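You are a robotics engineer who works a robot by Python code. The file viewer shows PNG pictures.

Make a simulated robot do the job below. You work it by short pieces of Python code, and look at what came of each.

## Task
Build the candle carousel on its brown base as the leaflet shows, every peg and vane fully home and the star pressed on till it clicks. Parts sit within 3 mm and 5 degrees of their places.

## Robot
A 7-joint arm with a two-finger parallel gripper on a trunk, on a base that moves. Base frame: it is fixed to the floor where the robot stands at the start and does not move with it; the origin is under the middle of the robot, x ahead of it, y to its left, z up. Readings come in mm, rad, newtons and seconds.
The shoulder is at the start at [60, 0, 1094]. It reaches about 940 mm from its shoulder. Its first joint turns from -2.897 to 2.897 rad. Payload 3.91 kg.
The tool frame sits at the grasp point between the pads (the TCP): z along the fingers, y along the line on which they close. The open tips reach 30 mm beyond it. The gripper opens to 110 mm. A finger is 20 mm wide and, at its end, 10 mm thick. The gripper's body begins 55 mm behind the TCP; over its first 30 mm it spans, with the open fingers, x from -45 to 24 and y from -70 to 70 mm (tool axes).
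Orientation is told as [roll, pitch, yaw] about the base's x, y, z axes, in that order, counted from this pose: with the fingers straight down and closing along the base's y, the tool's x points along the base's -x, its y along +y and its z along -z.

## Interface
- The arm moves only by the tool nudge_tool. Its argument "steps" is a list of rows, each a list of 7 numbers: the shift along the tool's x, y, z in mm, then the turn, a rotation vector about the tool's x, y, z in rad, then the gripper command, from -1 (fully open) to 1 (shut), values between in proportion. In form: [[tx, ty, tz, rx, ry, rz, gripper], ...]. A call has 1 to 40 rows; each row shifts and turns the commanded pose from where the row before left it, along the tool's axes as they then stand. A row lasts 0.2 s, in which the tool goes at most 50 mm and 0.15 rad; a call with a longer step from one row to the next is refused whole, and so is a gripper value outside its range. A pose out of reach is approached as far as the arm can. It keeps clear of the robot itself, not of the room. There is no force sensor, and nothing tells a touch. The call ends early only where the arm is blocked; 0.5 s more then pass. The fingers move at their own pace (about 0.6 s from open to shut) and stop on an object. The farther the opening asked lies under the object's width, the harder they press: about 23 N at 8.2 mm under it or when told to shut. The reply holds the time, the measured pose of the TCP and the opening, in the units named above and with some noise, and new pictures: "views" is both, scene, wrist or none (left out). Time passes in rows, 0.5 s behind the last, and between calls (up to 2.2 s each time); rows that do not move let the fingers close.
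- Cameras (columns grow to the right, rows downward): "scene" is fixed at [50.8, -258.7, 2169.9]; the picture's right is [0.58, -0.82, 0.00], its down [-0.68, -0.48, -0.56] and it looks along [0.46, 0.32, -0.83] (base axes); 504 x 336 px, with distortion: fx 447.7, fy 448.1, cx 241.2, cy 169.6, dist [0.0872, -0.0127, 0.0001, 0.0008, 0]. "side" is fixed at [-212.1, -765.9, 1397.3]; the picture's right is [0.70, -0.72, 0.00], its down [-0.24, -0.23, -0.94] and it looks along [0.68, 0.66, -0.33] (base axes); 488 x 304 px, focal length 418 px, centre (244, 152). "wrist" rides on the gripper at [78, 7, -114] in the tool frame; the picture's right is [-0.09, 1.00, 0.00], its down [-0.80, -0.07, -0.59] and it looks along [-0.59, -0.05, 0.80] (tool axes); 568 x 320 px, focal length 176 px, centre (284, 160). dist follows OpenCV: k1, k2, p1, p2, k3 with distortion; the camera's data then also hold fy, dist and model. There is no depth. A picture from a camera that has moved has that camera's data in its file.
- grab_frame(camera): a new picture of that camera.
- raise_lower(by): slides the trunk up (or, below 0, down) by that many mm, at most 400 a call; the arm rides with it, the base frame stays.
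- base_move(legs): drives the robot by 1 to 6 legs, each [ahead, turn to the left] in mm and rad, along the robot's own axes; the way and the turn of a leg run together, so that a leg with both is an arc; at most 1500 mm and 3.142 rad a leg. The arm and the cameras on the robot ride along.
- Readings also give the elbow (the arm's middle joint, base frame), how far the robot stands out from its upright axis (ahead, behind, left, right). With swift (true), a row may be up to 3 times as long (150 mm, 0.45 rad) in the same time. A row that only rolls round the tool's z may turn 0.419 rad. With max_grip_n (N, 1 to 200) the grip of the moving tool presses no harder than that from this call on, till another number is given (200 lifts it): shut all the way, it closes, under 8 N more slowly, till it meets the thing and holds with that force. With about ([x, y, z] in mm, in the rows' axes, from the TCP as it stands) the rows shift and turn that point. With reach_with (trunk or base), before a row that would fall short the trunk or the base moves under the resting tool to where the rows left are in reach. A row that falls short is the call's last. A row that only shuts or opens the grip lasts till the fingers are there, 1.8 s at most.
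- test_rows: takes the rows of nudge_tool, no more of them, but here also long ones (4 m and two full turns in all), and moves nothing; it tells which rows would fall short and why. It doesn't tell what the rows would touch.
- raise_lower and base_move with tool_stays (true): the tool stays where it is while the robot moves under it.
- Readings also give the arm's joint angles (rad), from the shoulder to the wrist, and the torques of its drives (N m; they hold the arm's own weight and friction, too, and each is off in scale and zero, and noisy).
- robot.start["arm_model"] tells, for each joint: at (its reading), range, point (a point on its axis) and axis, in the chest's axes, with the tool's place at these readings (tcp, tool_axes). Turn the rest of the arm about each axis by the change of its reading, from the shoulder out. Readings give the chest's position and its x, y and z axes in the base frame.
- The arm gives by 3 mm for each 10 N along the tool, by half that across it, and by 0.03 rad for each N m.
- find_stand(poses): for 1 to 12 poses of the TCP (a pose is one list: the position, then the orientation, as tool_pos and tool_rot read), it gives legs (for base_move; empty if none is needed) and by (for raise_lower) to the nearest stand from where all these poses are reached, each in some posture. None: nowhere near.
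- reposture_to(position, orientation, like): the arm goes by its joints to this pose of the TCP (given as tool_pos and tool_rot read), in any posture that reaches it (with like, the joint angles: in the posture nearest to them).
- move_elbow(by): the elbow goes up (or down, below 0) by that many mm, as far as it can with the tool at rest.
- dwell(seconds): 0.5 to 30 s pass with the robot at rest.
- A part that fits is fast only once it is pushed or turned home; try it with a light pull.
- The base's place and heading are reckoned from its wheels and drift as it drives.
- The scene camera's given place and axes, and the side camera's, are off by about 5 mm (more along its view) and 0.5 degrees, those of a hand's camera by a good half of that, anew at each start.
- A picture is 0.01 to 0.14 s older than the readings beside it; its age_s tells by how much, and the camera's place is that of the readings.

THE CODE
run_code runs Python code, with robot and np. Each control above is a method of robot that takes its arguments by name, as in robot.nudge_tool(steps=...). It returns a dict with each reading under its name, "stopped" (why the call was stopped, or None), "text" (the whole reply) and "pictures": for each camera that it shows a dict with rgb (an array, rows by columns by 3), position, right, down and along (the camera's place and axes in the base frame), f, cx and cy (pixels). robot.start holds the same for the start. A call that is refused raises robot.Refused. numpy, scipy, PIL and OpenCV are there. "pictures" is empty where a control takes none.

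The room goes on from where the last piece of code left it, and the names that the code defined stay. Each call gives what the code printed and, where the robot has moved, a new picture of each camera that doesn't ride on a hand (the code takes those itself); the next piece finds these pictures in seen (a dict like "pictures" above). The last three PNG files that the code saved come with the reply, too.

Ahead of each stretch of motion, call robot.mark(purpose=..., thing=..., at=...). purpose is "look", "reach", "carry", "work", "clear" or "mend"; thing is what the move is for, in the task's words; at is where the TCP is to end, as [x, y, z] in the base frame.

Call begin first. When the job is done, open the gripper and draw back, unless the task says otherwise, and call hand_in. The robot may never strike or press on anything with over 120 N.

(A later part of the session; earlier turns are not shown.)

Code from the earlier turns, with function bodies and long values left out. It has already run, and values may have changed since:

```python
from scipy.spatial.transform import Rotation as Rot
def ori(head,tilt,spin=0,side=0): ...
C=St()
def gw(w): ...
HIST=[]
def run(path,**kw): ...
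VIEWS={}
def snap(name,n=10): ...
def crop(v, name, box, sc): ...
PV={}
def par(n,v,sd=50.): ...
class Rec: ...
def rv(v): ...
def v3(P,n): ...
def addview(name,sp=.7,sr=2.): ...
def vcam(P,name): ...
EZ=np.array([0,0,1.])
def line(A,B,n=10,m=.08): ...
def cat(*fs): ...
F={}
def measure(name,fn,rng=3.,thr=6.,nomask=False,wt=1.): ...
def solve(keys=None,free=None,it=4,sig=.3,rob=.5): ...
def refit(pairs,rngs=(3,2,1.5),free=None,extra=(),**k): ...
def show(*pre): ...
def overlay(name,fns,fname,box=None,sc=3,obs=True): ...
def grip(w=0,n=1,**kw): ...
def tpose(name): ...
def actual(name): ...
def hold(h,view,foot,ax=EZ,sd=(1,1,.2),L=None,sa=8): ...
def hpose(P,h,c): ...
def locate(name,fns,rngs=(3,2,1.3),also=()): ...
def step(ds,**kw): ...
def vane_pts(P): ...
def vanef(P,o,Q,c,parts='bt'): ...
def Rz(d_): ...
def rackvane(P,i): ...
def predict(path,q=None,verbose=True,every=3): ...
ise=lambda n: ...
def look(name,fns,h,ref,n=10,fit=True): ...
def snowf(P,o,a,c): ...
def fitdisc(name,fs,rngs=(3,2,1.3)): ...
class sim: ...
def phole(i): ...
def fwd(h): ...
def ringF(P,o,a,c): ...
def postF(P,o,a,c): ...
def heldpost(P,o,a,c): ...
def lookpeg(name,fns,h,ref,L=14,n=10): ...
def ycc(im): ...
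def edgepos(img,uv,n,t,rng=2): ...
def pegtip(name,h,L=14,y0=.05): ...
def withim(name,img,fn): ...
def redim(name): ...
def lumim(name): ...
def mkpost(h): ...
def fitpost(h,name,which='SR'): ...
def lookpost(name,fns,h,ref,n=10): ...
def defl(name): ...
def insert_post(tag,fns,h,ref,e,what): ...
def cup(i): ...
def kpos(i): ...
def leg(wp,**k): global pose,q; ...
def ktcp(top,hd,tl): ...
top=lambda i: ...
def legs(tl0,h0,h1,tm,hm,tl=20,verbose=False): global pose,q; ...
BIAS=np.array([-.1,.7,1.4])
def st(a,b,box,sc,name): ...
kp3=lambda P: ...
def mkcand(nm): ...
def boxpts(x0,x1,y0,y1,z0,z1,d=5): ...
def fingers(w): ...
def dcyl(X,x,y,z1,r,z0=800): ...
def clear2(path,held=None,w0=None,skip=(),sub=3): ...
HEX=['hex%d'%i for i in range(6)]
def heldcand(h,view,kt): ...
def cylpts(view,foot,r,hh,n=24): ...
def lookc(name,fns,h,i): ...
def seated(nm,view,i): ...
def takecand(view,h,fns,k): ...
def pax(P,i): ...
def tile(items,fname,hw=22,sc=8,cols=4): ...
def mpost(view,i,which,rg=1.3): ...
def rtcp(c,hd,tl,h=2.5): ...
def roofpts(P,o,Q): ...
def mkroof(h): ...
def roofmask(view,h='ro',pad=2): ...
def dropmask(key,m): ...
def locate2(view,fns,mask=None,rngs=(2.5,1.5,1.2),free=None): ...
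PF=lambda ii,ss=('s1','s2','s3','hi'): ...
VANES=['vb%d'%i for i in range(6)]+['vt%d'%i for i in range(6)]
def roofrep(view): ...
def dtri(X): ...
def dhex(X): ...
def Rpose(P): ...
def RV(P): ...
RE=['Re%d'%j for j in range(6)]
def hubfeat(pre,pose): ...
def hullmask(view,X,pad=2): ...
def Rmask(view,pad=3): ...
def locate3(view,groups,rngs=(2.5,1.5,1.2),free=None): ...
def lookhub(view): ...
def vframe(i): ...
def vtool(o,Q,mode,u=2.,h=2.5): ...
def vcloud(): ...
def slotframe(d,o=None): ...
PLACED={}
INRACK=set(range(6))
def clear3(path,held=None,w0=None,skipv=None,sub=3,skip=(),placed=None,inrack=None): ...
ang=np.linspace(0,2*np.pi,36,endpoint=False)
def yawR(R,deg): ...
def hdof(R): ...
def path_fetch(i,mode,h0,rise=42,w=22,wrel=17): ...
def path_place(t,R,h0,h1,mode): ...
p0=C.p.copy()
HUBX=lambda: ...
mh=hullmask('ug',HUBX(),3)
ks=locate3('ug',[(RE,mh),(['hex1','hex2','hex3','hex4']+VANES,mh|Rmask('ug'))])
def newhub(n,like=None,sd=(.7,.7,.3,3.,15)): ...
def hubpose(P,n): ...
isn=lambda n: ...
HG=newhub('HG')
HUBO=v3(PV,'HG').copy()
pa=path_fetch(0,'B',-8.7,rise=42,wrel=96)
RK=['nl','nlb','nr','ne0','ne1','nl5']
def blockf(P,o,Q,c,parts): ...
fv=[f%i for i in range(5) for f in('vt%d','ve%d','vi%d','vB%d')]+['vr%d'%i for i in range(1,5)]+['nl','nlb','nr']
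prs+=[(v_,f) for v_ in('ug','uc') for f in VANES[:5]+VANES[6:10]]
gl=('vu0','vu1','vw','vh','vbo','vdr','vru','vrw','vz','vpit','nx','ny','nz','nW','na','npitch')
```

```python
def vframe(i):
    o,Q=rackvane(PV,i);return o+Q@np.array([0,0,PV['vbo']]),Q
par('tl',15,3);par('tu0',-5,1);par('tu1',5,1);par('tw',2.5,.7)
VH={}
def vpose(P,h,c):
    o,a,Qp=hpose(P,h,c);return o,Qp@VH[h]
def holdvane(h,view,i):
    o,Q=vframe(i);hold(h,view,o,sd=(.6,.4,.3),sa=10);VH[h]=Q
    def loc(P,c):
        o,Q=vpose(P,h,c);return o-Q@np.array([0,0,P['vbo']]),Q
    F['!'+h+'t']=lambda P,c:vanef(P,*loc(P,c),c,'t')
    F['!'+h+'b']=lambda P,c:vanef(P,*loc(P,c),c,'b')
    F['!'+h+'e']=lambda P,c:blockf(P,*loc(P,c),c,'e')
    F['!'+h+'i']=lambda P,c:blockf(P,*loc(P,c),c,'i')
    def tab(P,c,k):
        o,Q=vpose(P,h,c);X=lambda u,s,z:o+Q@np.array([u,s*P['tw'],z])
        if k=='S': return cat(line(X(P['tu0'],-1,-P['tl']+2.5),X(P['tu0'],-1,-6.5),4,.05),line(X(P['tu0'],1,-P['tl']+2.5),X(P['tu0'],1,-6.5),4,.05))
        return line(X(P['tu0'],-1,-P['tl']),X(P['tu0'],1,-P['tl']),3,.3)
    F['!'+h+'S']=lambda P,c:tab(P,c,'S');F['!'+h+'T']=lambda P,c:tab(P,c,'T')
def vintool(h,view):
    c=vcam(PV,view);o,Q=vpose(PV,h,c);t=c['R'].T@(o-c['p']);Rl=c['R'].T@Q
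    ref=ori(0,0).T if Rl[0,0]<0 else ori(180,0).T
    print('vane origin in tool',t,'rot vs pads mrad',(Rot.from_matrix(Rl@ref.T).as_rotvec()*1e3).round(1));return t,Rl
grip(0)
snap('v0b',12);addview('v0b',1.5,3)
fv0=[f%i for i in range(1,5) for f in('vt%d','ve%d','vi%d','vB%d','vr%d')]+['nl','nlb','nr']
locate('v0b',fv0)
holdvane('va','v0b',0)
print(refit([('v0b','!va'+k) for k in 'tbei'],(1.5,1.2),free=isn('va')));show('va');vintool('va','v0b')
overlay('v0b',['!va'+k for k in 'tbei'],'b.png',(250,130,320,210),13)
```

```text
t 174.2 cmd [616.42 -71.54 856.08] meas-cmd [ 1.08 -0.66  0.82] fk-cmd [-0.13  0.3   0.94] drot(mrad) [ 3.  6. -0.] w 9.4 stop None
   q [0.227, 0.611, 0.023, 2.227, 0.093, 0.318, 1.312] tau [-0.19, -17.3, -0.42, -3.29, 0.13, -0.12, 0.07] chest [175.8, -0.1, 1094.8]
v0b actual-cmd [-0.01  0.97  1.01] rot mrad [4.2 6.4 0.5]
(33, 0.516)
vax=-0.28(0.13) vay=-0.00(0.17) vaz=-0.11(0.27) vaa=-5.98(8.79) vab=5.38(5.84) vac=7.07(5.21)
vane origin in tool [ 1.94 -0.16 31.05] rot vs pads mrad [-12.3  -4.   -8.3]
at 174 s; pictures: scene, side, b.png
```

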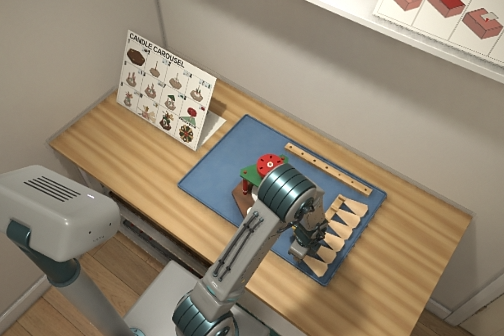

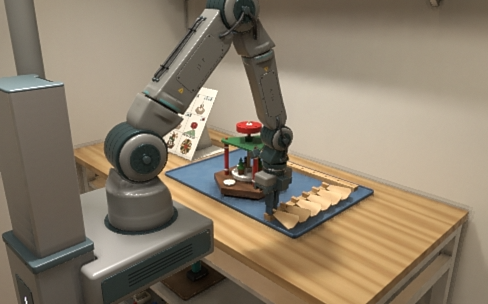

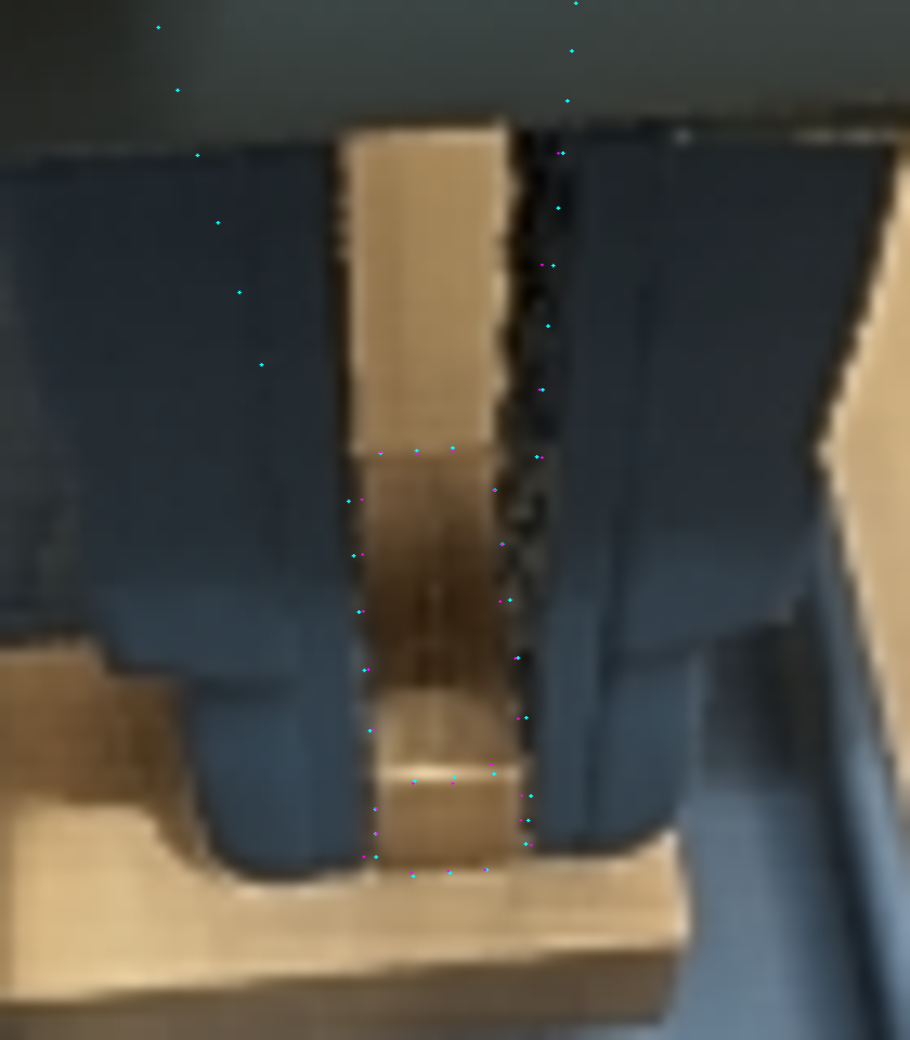

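```python
VM={}
def vpose(P,h,c):
    R=c['R']@rv([0,P[h+'p']*1e-3,0])@ori(0 if VM[h]=='B' else 180,0).T
    return c['p']+c['R']@v3(P,h),R
def holdvane2(h,view,i,mode):
    holdvane(h,view,i);VM[h]=mode
    o,Q=vframe(i);c=vcam(PV,view);t=c['R'].T@(o-c['p'])
    w=Rot.from_matrix(c['R'].T@Q@ori(0 if mode=='B' else 180,0)).as_rotvec()*1e3
    print('in tool',t,'rot',w.round(1))
    par(h+'x',t[0],.25);par(h+'y',.03,.1);par(h+'z',t[2],.25);par(h+'p',w[1],4)
    def top(P,c):
        o,Q=vpose(P,h,c);X=lambda u,s,z:o+Q@np.array([u,s*P['vw'],z-P['vbo']])
        return cat(*[line(X(u,-1,z),X(u,1,z),3,.3) for u,z in((P['vu1'],P['vh']),(P['vu0'],P['vh']),(P['vu0'],P['vbo']))])
    F['!'+h+'E']=top
    return (o+VCf()@Q.T-c['p'])@c['R']
def VCf():
    bl,tp=vane_pts(PV);bl=bl-[0,0,PV['vbo']];B=np.vstack([np.linspace(bl[j],bl[(j+1)%6],12) for j in range(6)]+[np.linspace((bl[0]+bl[5])/2,(bl[2]+bl[3])/2,12)])
    return np.vstack([B,B-[0,0,2.5],boxpts(-7.4,17.2,-4.9,4.9,0,14,5),boxpts(-5,5,-2.5,2.5,-16,0,4)])
VC=VCf()
def vtarget(h,o,Q,up):
    R=Q@(rv([0,PV[h+'p']*1e-3,0])@ori(0 if VM[h]=='B' else 180,0).T).T
    return o+Q[:,2]*up-R@v3(PV,h),R
HV=holdvane2('va','v0b',0,'B');INRACK.discard(0)
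t1,R1=vtarget('va',*slotframe(28.23),21.5);t1=t1-BIAS
pb=path_place(t1,R1,-91.9,28.23,'B');predict(pb);clear3(pb,HV,10)
robot.mark(purpose='carry',thing='vane 1',at=[float(x) for x in t1-EZ*21.5])
run(pb)
snap('v0c',16);addview('v0c',1.5,3)
overlay('v0c',HG+RE+HEX+['!vaE','!vaS','!vaT'],'a.png',(100,110,460,320),5,obs=False)
crop(VIEWS['v0c'],'b.png',(255,170,315,235),18)
```

```text
in tool [ 1.96  0.12 30.94] rot [-6.5  1.2 -1. ]
rows 23 end q [ 0.03  0.54  0.44  1.54 -0.24  1.12 -0.04] elbow [ 461.    9. 1403.] 
 margin [2.55 1.46 2.12 0.33 2.62 0.84 1.69] max step [0.03 0.08 0.03 0.08 0.04 0.1  0.12] 
 clear(arm,hand) {'spindle': (183, 92), 'tree1': (200, 112), 'snow': (255, 173), 'tree2': (198, 123), 'P0': (237, 156), 'P2': (124, 54), 'P1': (243, 156)}
  clear {'held/hub': 4.0, 'held/spindle': 17.2, 'fing/spindle': 17.3, 'fing/hub': 20.9, 'held/v1': 24.0}
t 179.2 cmd [ 762.38  146.41 1078.43] meas-cmd [ 1.82 -1.11  1.07] fk-cmd [-0.12  1.37 -0.05] drot(mrad) [ 7.  3. -6.] w 9.4 stop None
   q [0.031, 0.541, 0.435, 1.534, -0.236, 1.119, -0.037] tau [-0.12, -19.38, 1.42, -7.55, 0.13, -0.17, 0.02] chest [175.8, -0.0, 1094.5]
at 179 s; pictures: scene, side, a.png, b.png
```

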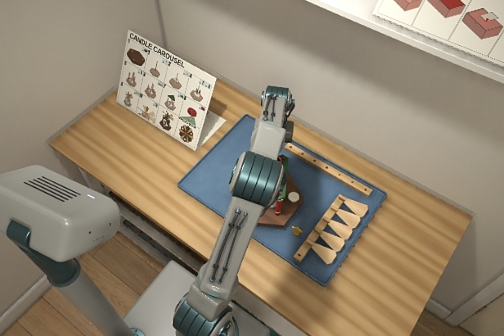

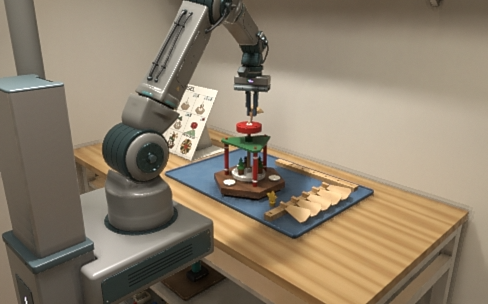

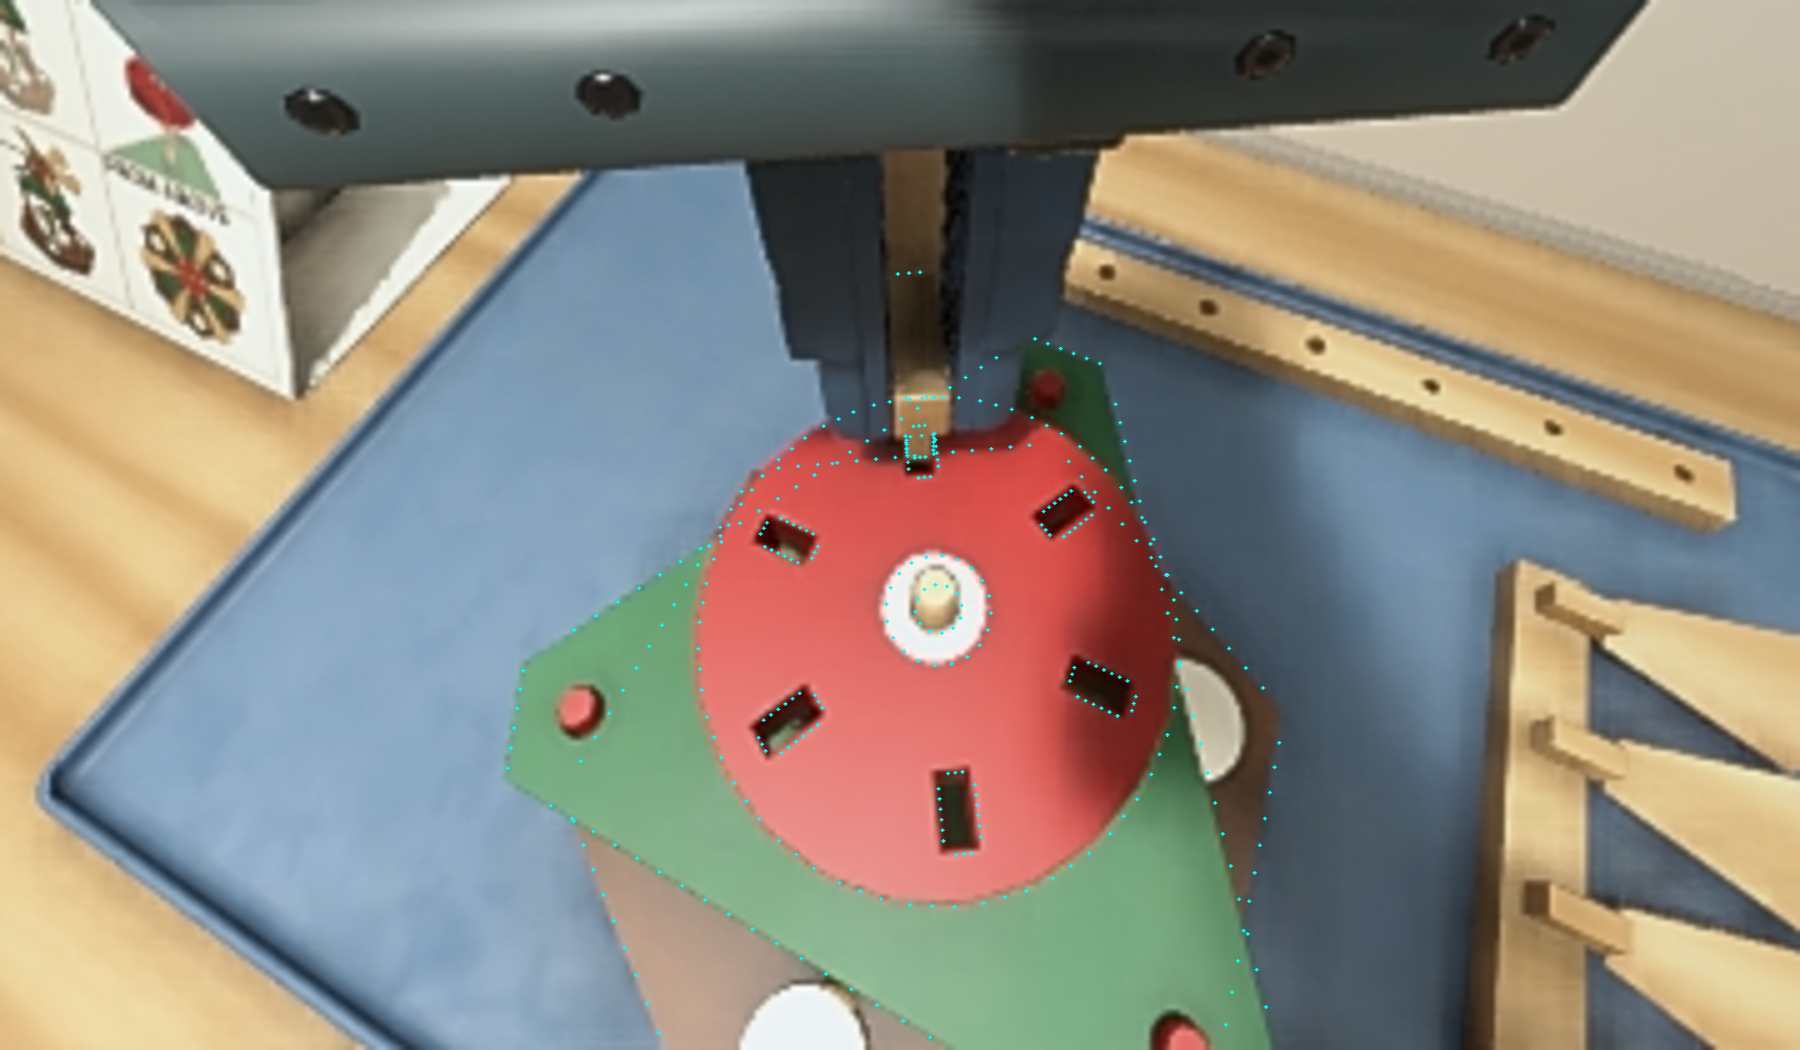

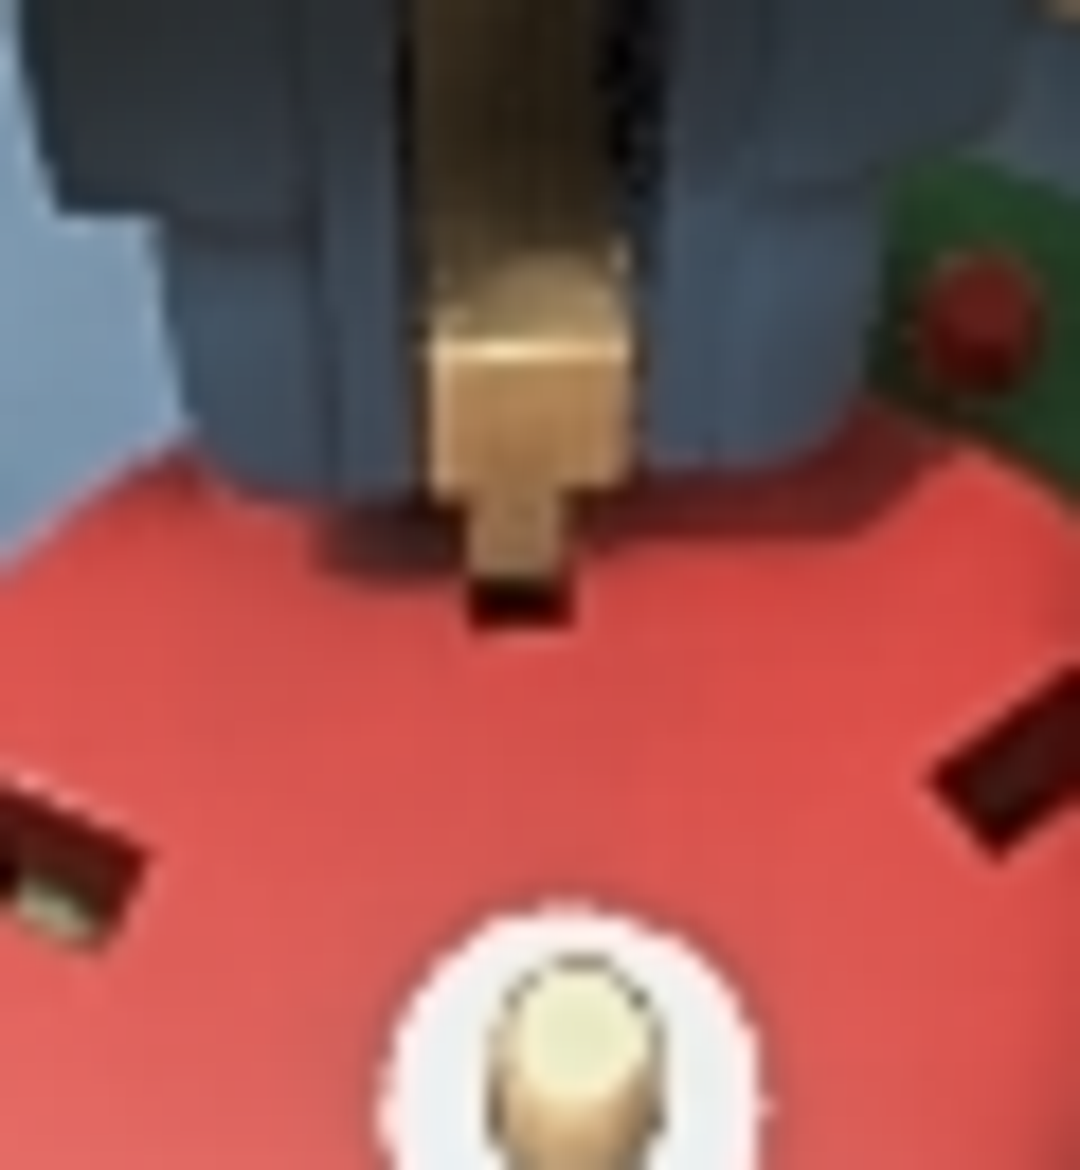

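```python
PV['tu0']=-4.62;PV['tu1']=5.38;UC=.38
def fingmask(view,w=10,pad=2):
    p,R=tpose(view);f=fingers(w);return hullmask(view,p+f[f[:,2]>-25]@R.T,pad)
def vanemask(view,o,Q,pad=2):
    X=o+VC@Q.T;n=(len(VC)-len(boxpts(-7.4,17.2,-4.9,4.9,0,14,5))-len(boxpts(-5,5,-2.5,2.5,-16,0,4)))
    nb=len(boxpts(-7.4,17.2,-4.9,4.9,0,14,5))
    return hullmask(view,X[:n],pad)|hullmask(view,X[n:n+nb],pad),hullmask(view,X[n+nb:],pad)
def lookv(view,h,d,hub,like,n=14,fitv=True,new=True,sd=(.7,.7,.3,2.,15),take=True):
    if take: snap(view,n);addview(view,1.5,3)
    c=vcam(PV,view);m0=fingmask(view)
    if h:
        a,b=vanemask(view,*vpose(PV,h,c));m0=m0|a|b
    for dd,(o,Q) in PLACED.items(): m0=m0|vanemask(view,o,Q,3)[0]
    mh=m0|hullmask(view,HUBX(),3)
    fs=newhub(hub,like,sd) if new else [hub+'_s%d'%j for j in range(6)]+[hub+'_o',hub+'_r']
    vs=[f%i for i in INRACK for f in('vb%d','vt%d')]
    ks=locate3(view,[(fs[:7],m0),(RE,mh),(HEX+vs,mh|Rmask(view))],free=isn(hub))
    print('hub',{k:round(float(PV[hub+k]),2) for k in 'xyzapq'})
    return ks
def verr(view,h,d,hub):
    o,Q=vpose(PV,h,vcam(PV,view));ho,ha,HQ,a0=hubpose(PV,hub);j=round((d-a0)/60);SQ=HQ@Rz(a0+60*j);so=ho+SQ[:,0]*(PV['us0']+PV['us1'])/2
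    tip=o+Q@np.array([UC,0,-PV['tl']]);e=SQ.T@(tip-so);w=Rot.from_matrix(SQ.T@Q).as_rotvec()*1e3
    print('tab tip in slot frame (out,left,up)',e,'block above hub',round(float((SQ.T@(o-so))[2]),2),'rot mrad',w.round(1));return e,w,SQ
ks=lookv('v0c','va',28.3,'H0','HG',take=False)
for it in range(2):
    for f in('!vaE','!vaS','!vaT'): withim('v0c',lumim('v0c'),lambda:measure('v0c',f,1.3,nomask=True))
    print(solve([('v0c',f) for f in('!vaE','!vaS','!vaT')],lambda n:n in('vax','vay','vaz','vap','tl','tw'),it=3))
print({k:round(float(PV[k]),2) for k in('vax','vay','vaz','vap','tl','tw')})
verr('v0c','va',28.3,'H0')
overlay('v0c',[k[1] for k in ks]+['!vaE','!vaS','!vaT'],'b.png',(255,160,315,225),18)
overlay('v0c',[k[1] for k in ks],'a.png',(180,160,480,320),6)
```

```text
(320, 0.179)
v0c actual-cmd [0.7  0.34 0.28] rot mrad [ 8.3 -0.6 -5.7]
hub {'x': 733.8, 'y': 131.66, 'z': 1027.71, 'a': -31.63, 'p': -9.44, 'q': -5.92}
(18, 0.297)
(18, 0.289)
{'vax': 2.15, 'vay': 0.2, 'vaz': 31.13, 'vap': -0.6, 'tl': 16.68, 'tw': 2.41}
tab tip in slot frame (out,left,up) [ 1.52 -0.09  2.84] block above hub 19.52 rot mrad [ 6.2  4.9 -8.2]
at 179 s; pictures: b.png, a.png
```

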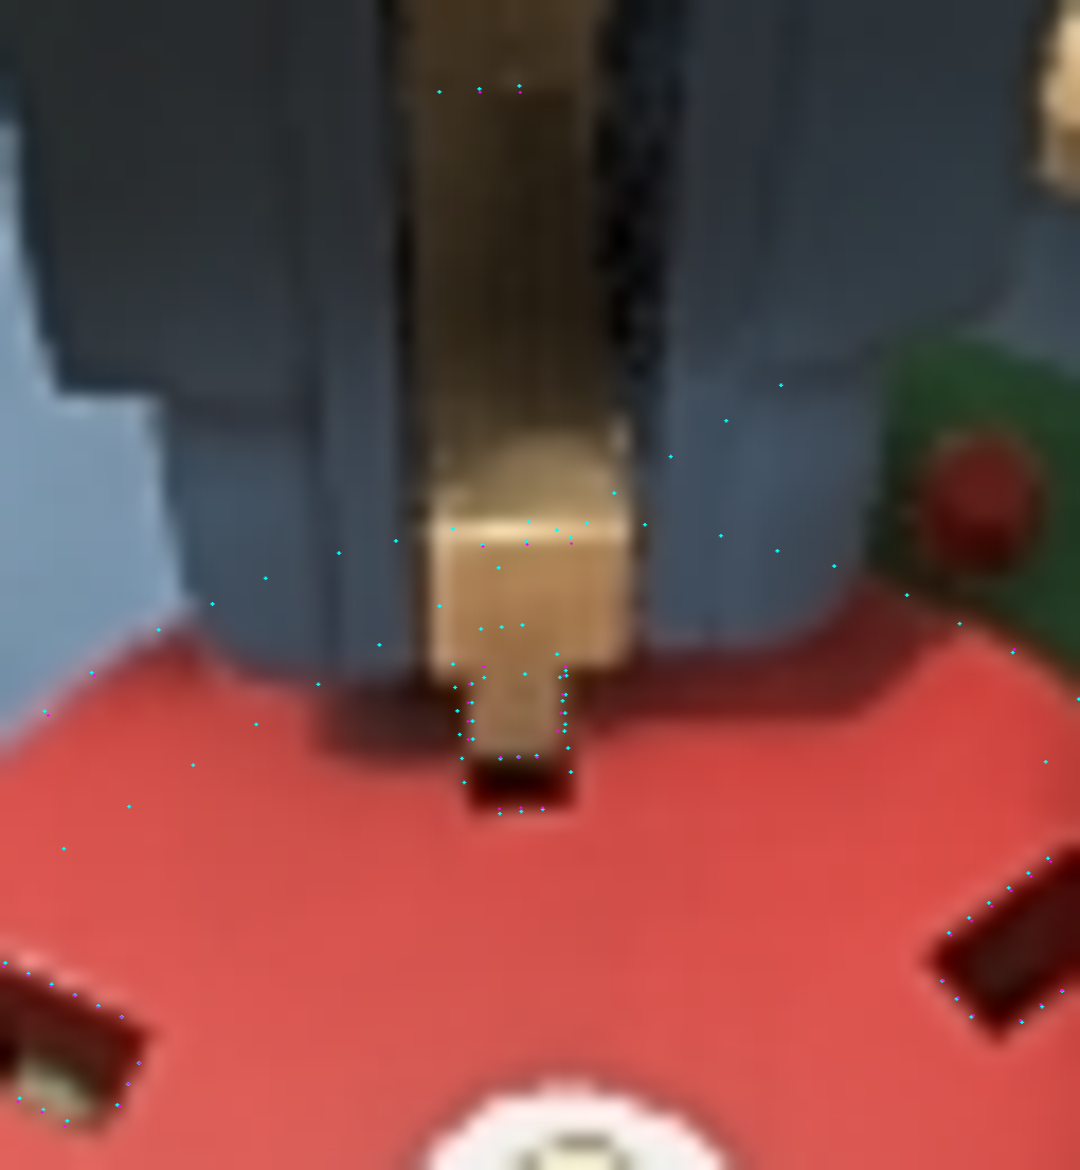

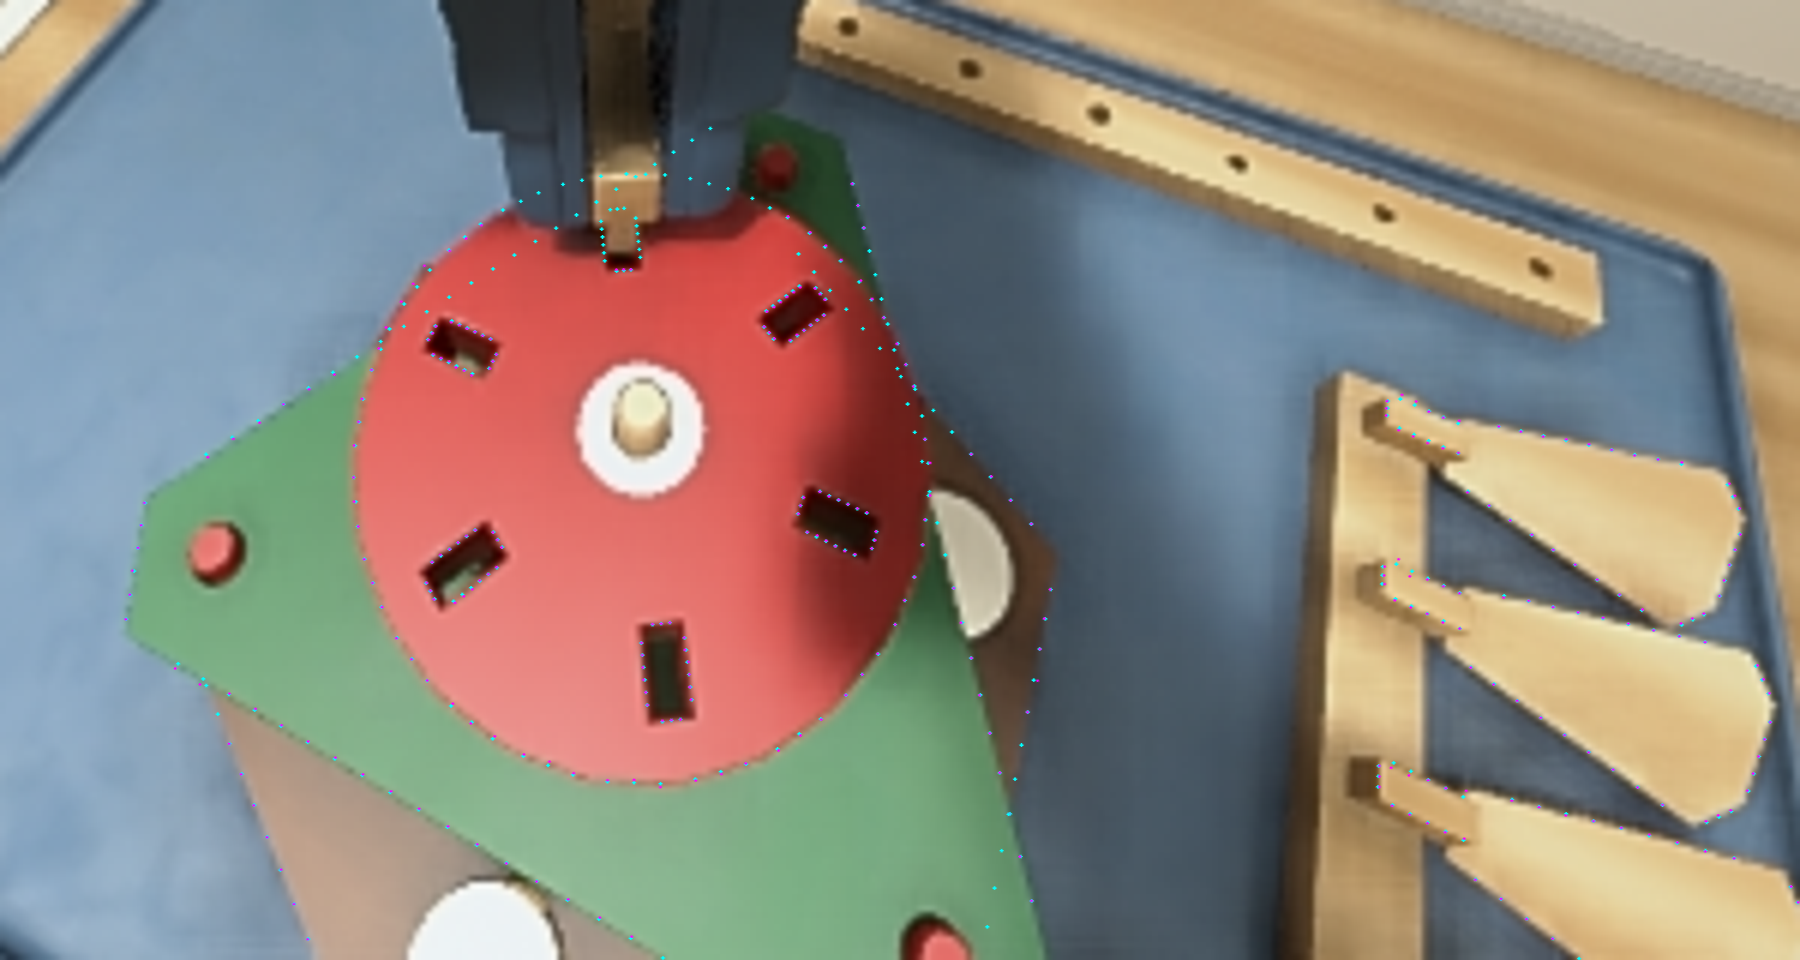

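```python
e,w,SQ=verr('v0c','va',28.3,'H0')
d=SQ@np.array([-1.35,.1,-2.0]);step([d])
ks=lookv('v0d','va',28.3,'H1','H0')
e,w,SQ=verr('v0d','va',28.3,'H1')
crop(VIEWS['v0d'],'b.png',(268,182,300,214),30)
```

```text
tab tip in slot frame (out,left,up) [ 1.52 -0.09  2.84] block above hub 19.52 rot mrad [ 6.2  4.9 -8.2]
t 179.7 cmd [ 761.17  145.87 1076.41] meas-cmd [ 0.93 -1.57  0.89] fk-cmd [-0.46  0.1   0.63] drot(mrad) [ 8.  1. -8.] w 9.4 stop None
   q [0.035, 0.538, 0.435, 1.543, -0.234, 1.114, -0.038] tau [0.07, -19.89, 1.66, -7.58, 0.17, -0.15, 0.04] chest [175.8, -0.1, 1094.5]
(316, 0.186)
v0d actual-cmd [ 0.55 -0.49  1.19] rot mrad [ 8.4  0.5 -6. ]
hub {'x': 733.87, 'y': 131.68, 'z': 1027.85, 'a': -31.67, 'p': -9.3, 'q': -3.37}
tab tip in slot frame (out,left,up) [-0.45 -0.58  1.65] block above hub 18.33 rot mrad [ 9.   4.5 -7.8]
at 180 s; pictures: scene, side, b.png
```

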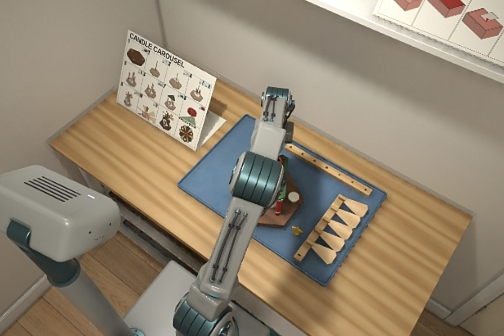

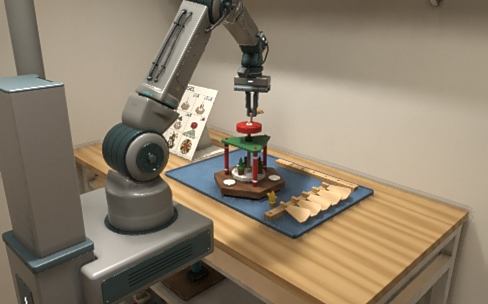

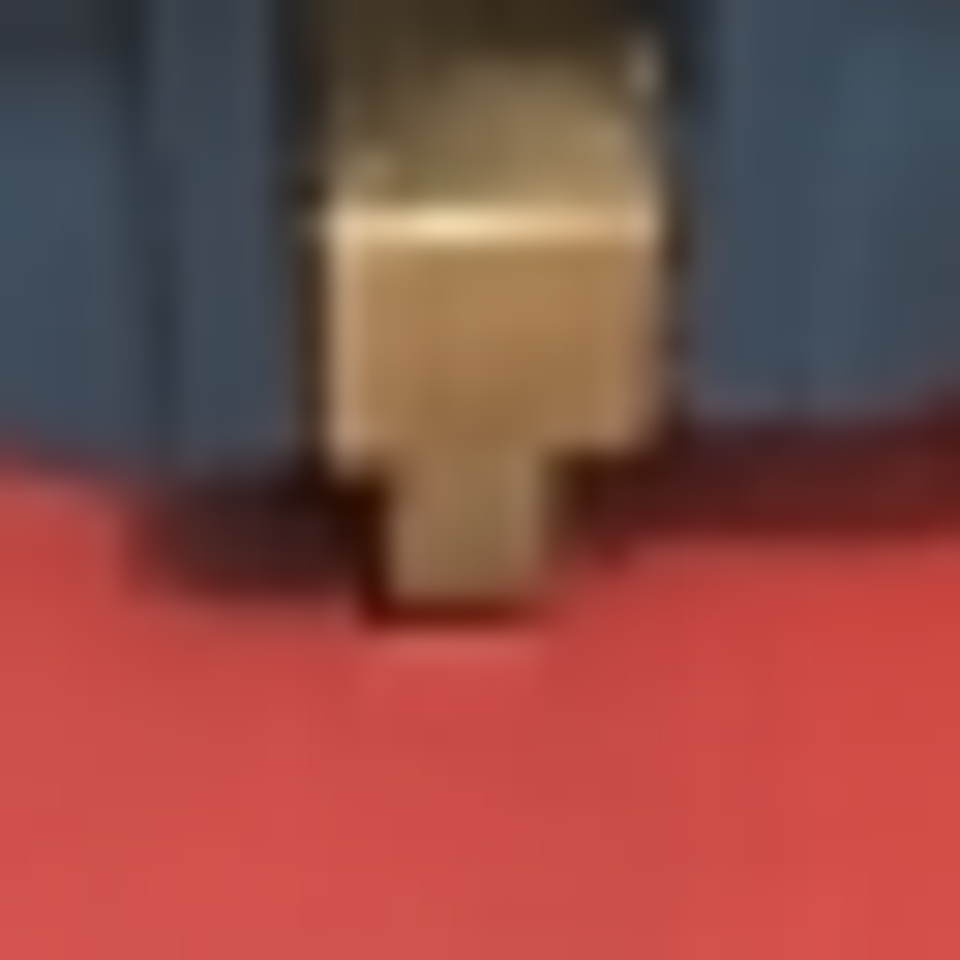

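```python
print(type(HIST),len(HIST),type(HIST[-1]), HIST[-1].keys() if isinstance(HIST[-1],dict) else [type(x) for x in HIST[-1]])
np.set_printoptions(linewidth=200)
prev=None
for nm,v in VIEWS.items():
    if 'cp' not in v or nm+'.px' not in PV: continue
    p,R=tpose(nm);e=p-v['cp'];r=Rot.from_matrix(R@v['cR'].T).as_rotvec()*1e3
    if prev is not None:
        dc=v['cp']-prev[0]
        if np.linalg.norm(dc)<12 and nm[0] in 'tqkruvw':
            print(nm.ljust(4),'dcmd',dc.round(1),' derr',(e-prev[1]).round(2),'drot',(r-prev[2]).round(1),'dq',((np.array(v['r']['joint angles'])-prev[3])*1e3).round(0))
    prev=(v['cp'],e,r,np.array(v['r']['joint angles']))
```

```text
<class 'list'> 110 <class 'dict'> dict_keys(['cp', 'cR', 'r'])
t1b  dcmd [0. 0. 0.]  derr [-0.12  0.16  0.47] drot [-0.2  0.2 -0.7] dq [-1.  0. -2.  1.  0. -2.  0.]
t1d  dcmd [ 0.6 -0.1 -3.3]  derr [0.57 0.58 0.02] drot [-0.5  0.5  0.1] dq [ 7.  9.  5. -5.  3. -3.  0.]
t1e  dcmd [-0.4 -0.5 -5. ]  derr [-0.06  0.05  0.29] drot [ 0.5 -0.7 -0.3] dq [  3.   8.   7.   3.   4. -14.   2.]
t1f  dcmd [ 0.  0. -8.]  derr [-0.22 -0.86  0.47] drot [-0.5 -1.6 -1. ] dq [ 11.  20.  10.   0.   5. -18.   2.]
wb   dcmd [1.  0.4 0. ]  derr [ 0.37 -0.02  0.7 ] drot [-0.9  0.2  0.3] dq [  4.   4.   0. -11.   0.   7.   2.]
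wd   dcmd [ 0.8  0.  -2. ]  derr [ 1.18 -0.19 -0.03] drot [ 0.6 -0.2 -0.6] dq [ 5.  7.  2. -7.  2.  0. -2.]
we   dcmd [-0.6  0.1 -4.5]  derr [-0.86  0.59 -0.86] drot [-1.2 -0.2  0.2] dq [ 0.  8.  3.  2.  1. -8.  4.]
wf_  dcmd [ 0.2 -0.2 -6.6]  derr [ 0.44 -0.28  1.1 ] drot [ 0.3 -0.9 -0. ] dq [ 4.  9.  6.  0.  4. -9.  1.]
t2b  dcmd [ 0.1 -0.7  0. ]  derr [-0.41 -0.77 -0.12] drot [ 0.4 -0.3 -0. ] dq [ 4.  0.  2.  2.  0.  0. -4.]
t2d  dcmd [ 0.  -0.3 -6.3]  derr [-0.79 -0.51 -0.2 ] drot [ 0.3 -0.1 -1.1] dq [ -4.  11. -10.   1.  -5. -14.  -1.]
t2e  dcmd [ 0.2  0.  -7.1]  derr [0.77 0.39 0.64] drot [-0.5  0.4  0.7] dq [ -8.  12. -11.  -3.  -5.  -8.   0.]
q2b  dcmd [-0.   0.4  0. ]  derr [ 0.79  0.33 -0.01] drot [-0.1 -1.2  0.3] dq [-1.  4.  0. -7.  0.  2.  0.]
q2d  dcmd [ 0.3 -0.2 -4. ]  derr [0.03 0.4  0.26] drot [-0.5 -0.1 -0.7] dq [-2.  7. -4.  2. -1. -7.  2.]
q2e  dcmd [ 0.5 -0.7 -4.5]  derr [ 0.61 -0.07 -0.24] drot [-0.2  1.2  0. ] dq [-2.  8. -1. -2. -2. -7.  0.]
q2f  dcmd [-0.1  0.  -3.5]  derr [-0.31  0.65 -0.19] drot [-2.6 -1.7 -0.7] dq [-5.  4. -6.  3. -5. -8.  5.]
q2g  dcmd [ 0.   0.  -9.9]  derr [ 0.24 -0.42  3.06] drot [2.4 1.3 0.7] dq [  0.  12.  -1.   4.   0. -14.  -2.]
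q1b  dcmd [ 0.1 -0.5  0. ]  derr [ 0.34 -0.08  0.88] drot [-0.6 -1.5 -0.6] dq [ 0.  0.  0. -3.  0.  2.  0.]
q1d  dcmd [ 0.2 -0.6 -2.1]  derr [0.32 0.   0.1 ] drot [-0.4 -0.8  0. ] dq [ 0.  5. -3.  0. -1. -7.  0.]
q1e  dcmd [-0.3 -0.2 -4.9]  derr [-0.23  0.1  -0.92] drot [-0.5  0.2  0.2] dq [ -7.  10.  -7.   7.  -7. -16.   5.]
q0b  dcmd [0. 0. 0.]  derr [0.05 0.04 0.07] drot [-0.4 -0.5 -0. ] dq [0. 0. 0. 0. 0. 0. 0.]
q0d  dcmd [-0.   0.1 -1.7]  derr [0.07 0.04 0.06] drot [1.5 1.1 0.7] dq [-2.  4.  0.  0. -2. -5.  2.]
q0e  dcmd [ 0.  -0.1 -4.9]  derr [-0.05 -0.43  0.9 ] drot [ 0.4  0.1 -0.6] dq [  0.   6.  -1.   6.  -2. -11.   4.]
k0c  dcmd [0. 0. 0.]  derr [ 0.11  0.21 -0.09] drot [-0.6 -0.1  0.3] dq [0. 0. 0. 0. 0. 0. 0.]
k0e  dcmd [-0.5  0.  -6.2]  derr [0.02 0.25 0.86] drot [-1.1 -0.1  2.2] dq [-14.  16. -18.   2.  -2. -19.   4.]
k0f  dcmd [ 0.   0.  -5.8]  derr [0.05 0.18 0.85] drot [-0.1 -1.4  2.7] dq [-16.  14. -14.  -2.   0. -14.   3.]
k0g  dcmd [0. 0. 0.]  derr [ 0.14  0.11 -1.31] drot [-0.6 -0.9  0.1] dq [-5.  3. -5.  0.  2. -4.  2.]
k2b  dcmd [0. 0. 0.]  derr [-0.25 -1.11 -0.01] drot [-1.1 -0.7 -2.4] dq [ 0.  0. -2.  0.  0.  0.  0.]
k2d  dcmd [ 1.6 -0.5 -3. ]  derr [-0.03  0.23  0.02] drot [1.1 0.9 1.4] dq [-2.  7. -4. -5. -1. -2. -4.]
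k2e  dcmd [ 0.1 -0.3 -8.2]  derr [ 0.22 -0.03  0.36] drot [-0.2 -0.1 -1. ] dq [-5. 12. -8. -6. -7. -8. -3.]
k2f  dcmd [0. 0. 0.]  derr [ 0.58 -0.42 -0.42] drot [1.7 1.7 1.1] dq [ 0.  2.  0. -1.  2.  1. -2.]
k1b  dcmd [0. 0. 0.]  derr [-0.21  0.08 -0.44] drot [0.7 0.3 0.7] dq [ 0.  0.  0.  2.  0. -2.  0.]
k1d  dcmd [ 1.7  0.9 -2.6]  derr [ 0.19  0.07 -0.31] drot [-0.6  0.4  0. ] dq [  1.  10.   0. -12.   1.   2.   0.]
k1e  dcmd [-0.1  0.  -3.6]  derr [-0.02  0.17  1.56] drot [ 2.  -1.7  0.5] dq [ 0.  3.  2. -2.  0. -4.  0.]
k1f  dcmd [-0.6 -1.1 -1.4]  derr [ 0.65 -0.17 -1.35] drot [ 1.2  0.6 -0.1] dq [ 16.   0.  26.   3. -24.  -7.  14.]
k1g  dcmd [-0.2  0.  -4. ]  derr [-0.31 -0.04  1.32] drot [-0.4 -0.1 -0.3] dq [ 0.  6.  0.  0.  2. -5.  1.]
k1h  dcmd [0. 0. 0.]  derr [ 0.05  0.14 -1.19] drot [ 0.1 -1.1  0.7] dq [-2.  1.  0.  0.  0. -2.  0.]
rb   dcmd [0. 0. 0.]  derr [-0.02 -0.21 -0.39] drot [-2.4  1.7 -1.8] dq [-2. -2.  0.  5. -2. -3.  2.]
re   dcmd [-0.5 -0.3 -8. ]  derr [-0.31 -0.04  0.02] drot [ 0.7 -0.4 -0.4] dq [ 30.  14.  36.  12. -33. -19.  32.]
rg   dcmd [ 0.5 -0.7 -4.8]  derr [ 0.36 -0.11  0.44] drot [-0.4 -0.9 -0.2] dq [-2.  7. -4.  2. -3. -8.  2.]
ri   dcmd [0.  0.  3.8]  derr [ 0.22 -0.67 -4.  ] drot [-4.2  4.8  0.3] dq [-2.  0. -2. -5.  0. 11. -1.]
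ub   dcmd [0. 0. 0.]  derr [-0.09 -0.14 -0.08] drot [ 0.3  0.4 -0.1] dq [ 0.  2.  0. -4.  0.  1.  0.]
ud   dcmd [-0.7 -0.1 -7.8]  derr [ 0.39 -0.17  1.59] drot [-0.  -0.3 -0.4] dq [ -2.   5.  -2.   9.  -2. -15.   2.]
ue   dcmd [-0.4  0.1 -9. ]  derr [-0.97  0.26 -1.86] drot [-2.6 -3.2  1.4] dq [ -3.  11.  -4.  14.  -4. -23.   3.]
ug   dcmd [0.  0.  3.3]  derr [ 0.04 -0.14 -2.82] drot [ 0.6 -0.5 -0.4] dq [ 0. -2.  0.  1.  0.  0. -2.]
v0b  dcmd [0. 0. 0.]  derr [0.29 0.15 0.17] drot [-0.5 -0.4 -0.1] dq [ 0.  0.  0. -2.  0.  0.  0.]
v0d  dcmd [-1.2 -0.5 -2. ]  derr [-0.14 -0.83  0.91] drot [ 0.1  1.1 -0.3] dq [ 4. -3.  0.  9.  2. -5. -1.]
at 180 s; pictures: none, as the robot has not moved
```

```python
d=SQ@np.array([.45,.5,0]);d[2]=0
step([d-EZ*.3,d-EZ*2.2,d-EZ*4.3])
ks=lookv('v0e','va',28.3,'H2','H1')
e,w,SQ=verr('v0e','va',28.3,'H2')
crop(VIEWS['v0e'],'b.png',(268,182,300,214),30)
```

```text
t 180.6 cmd [ 761.32  146.52 1072.11] meas-cmd [ 0.98 -1.02  1.99] fk-cmd [-0.96  0.91  0.96] drot(mrad) [ 7.  3. -8.] w 9.4 stop None
   q [0.031, 0.541, 0.433, 1.55, -0.237, 1.103, -0.033] tau [-0.15, -19.24, 1.48, -7.53, 0.09, -0.2, 0.04] chest [175.9, -0.0, 1094.5]
(312, 0.171)
v0e actual-cmd [0.11 0.15 1.39] rot mrad [ 8.4 -0.1 -6.3]
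hub {'x': 733.85, 'y': 131.7, 'z': 1027.96, 'a': -31.66, 'p': -7.18, 'q': 0.08}
tab tip in slot frame (out,left,up) [-0.09  0.65 -2.45] block above hub 14.23 rot mrad [10.8  0.4 -8.3]
at 181 s; pictures: scene, side, b.png
```

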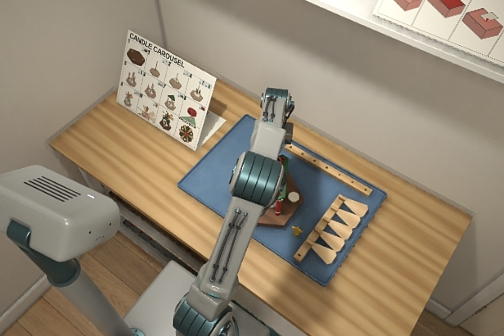

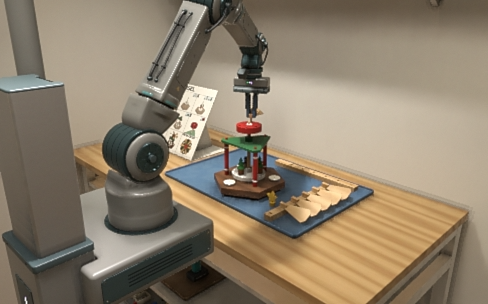

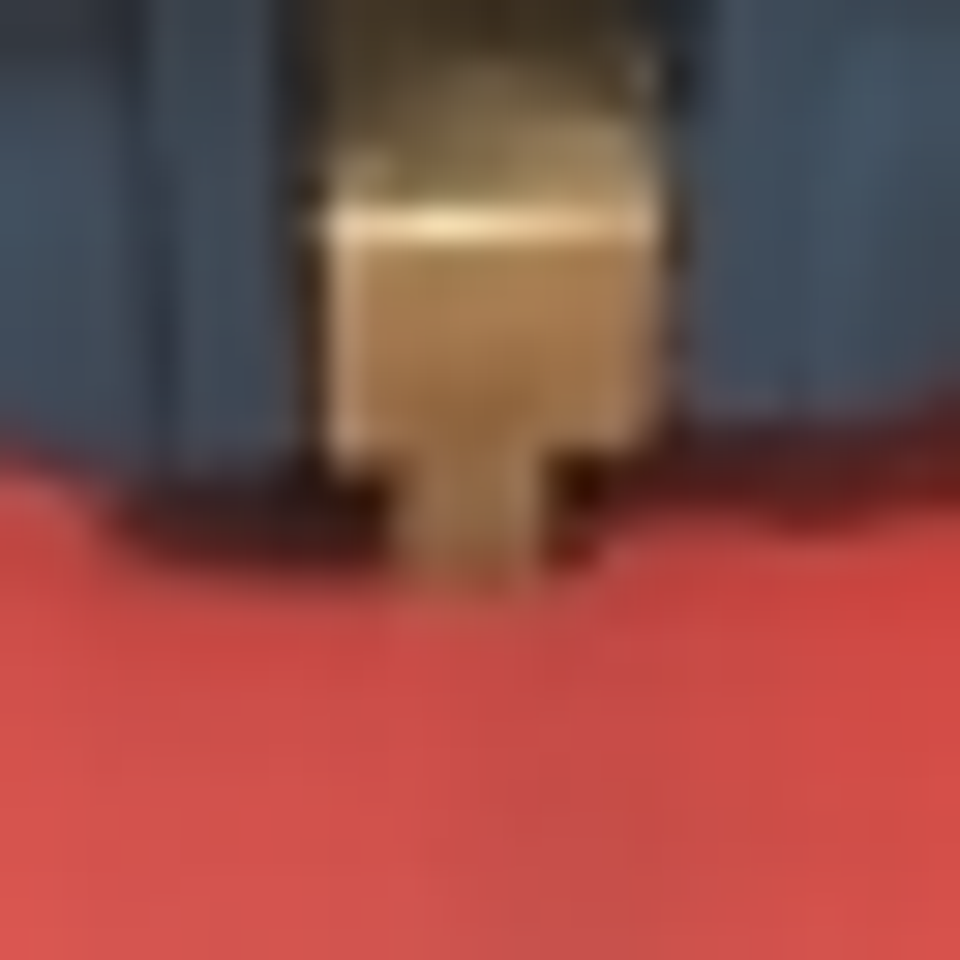

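```python
d=SQ@np.array([0,-.45,0]);d[2]=0
robot.mark(purpose='work',thing='press vane 1 home',at=[float(x) for x in C.p-EZ*16.4])
step([d-EZ*3,d-EZ*7.5,d-EZ*12,d-EZ*14.5,d-EZ*16.4])
ks=lookv('v0f','va',28.3,'H3','H2')
e,w,SQ=verr('v0f','va',28.3,'H3')
crop(VIEWS['v0f'],'b.png',(255,165,315,225),16)
```

```text
t 181.8 cmd [ 761.54  146.13 1055.71] meas-cmd [ 1.26 -1.13  2.79] fk-cmd [-0.14  0.37  3.3 ] drot(mrad) [ 6. -1.  2.] w 9.4 stop None
   q [0.03, 0.557, 0.428, 1.567, -0.246, 1.068, -0.037] tau [-0.49, -17.47, 0.91, -6.77, 0.02, 0.06, 0.08] chest [175.5, -0.1, 1094.6]
(309, 0.171)
v0f actual-cmd [1.46 0.39 2.69] rot mrad [5.6 2.3 1.8]
hub {'x': 734.12, 'y': 131.9, 'z': 1027.85, 'a': -32.19, 'p': 28.3, 'q': 11.27}
tab tip in slot frame (out,left,up) [  1.23  -0.12 -16.32] block above hub 0.34 rot mrad [  2.7 -32.6   9.3]
at 182 s; pictures: scene, side, b.png
```

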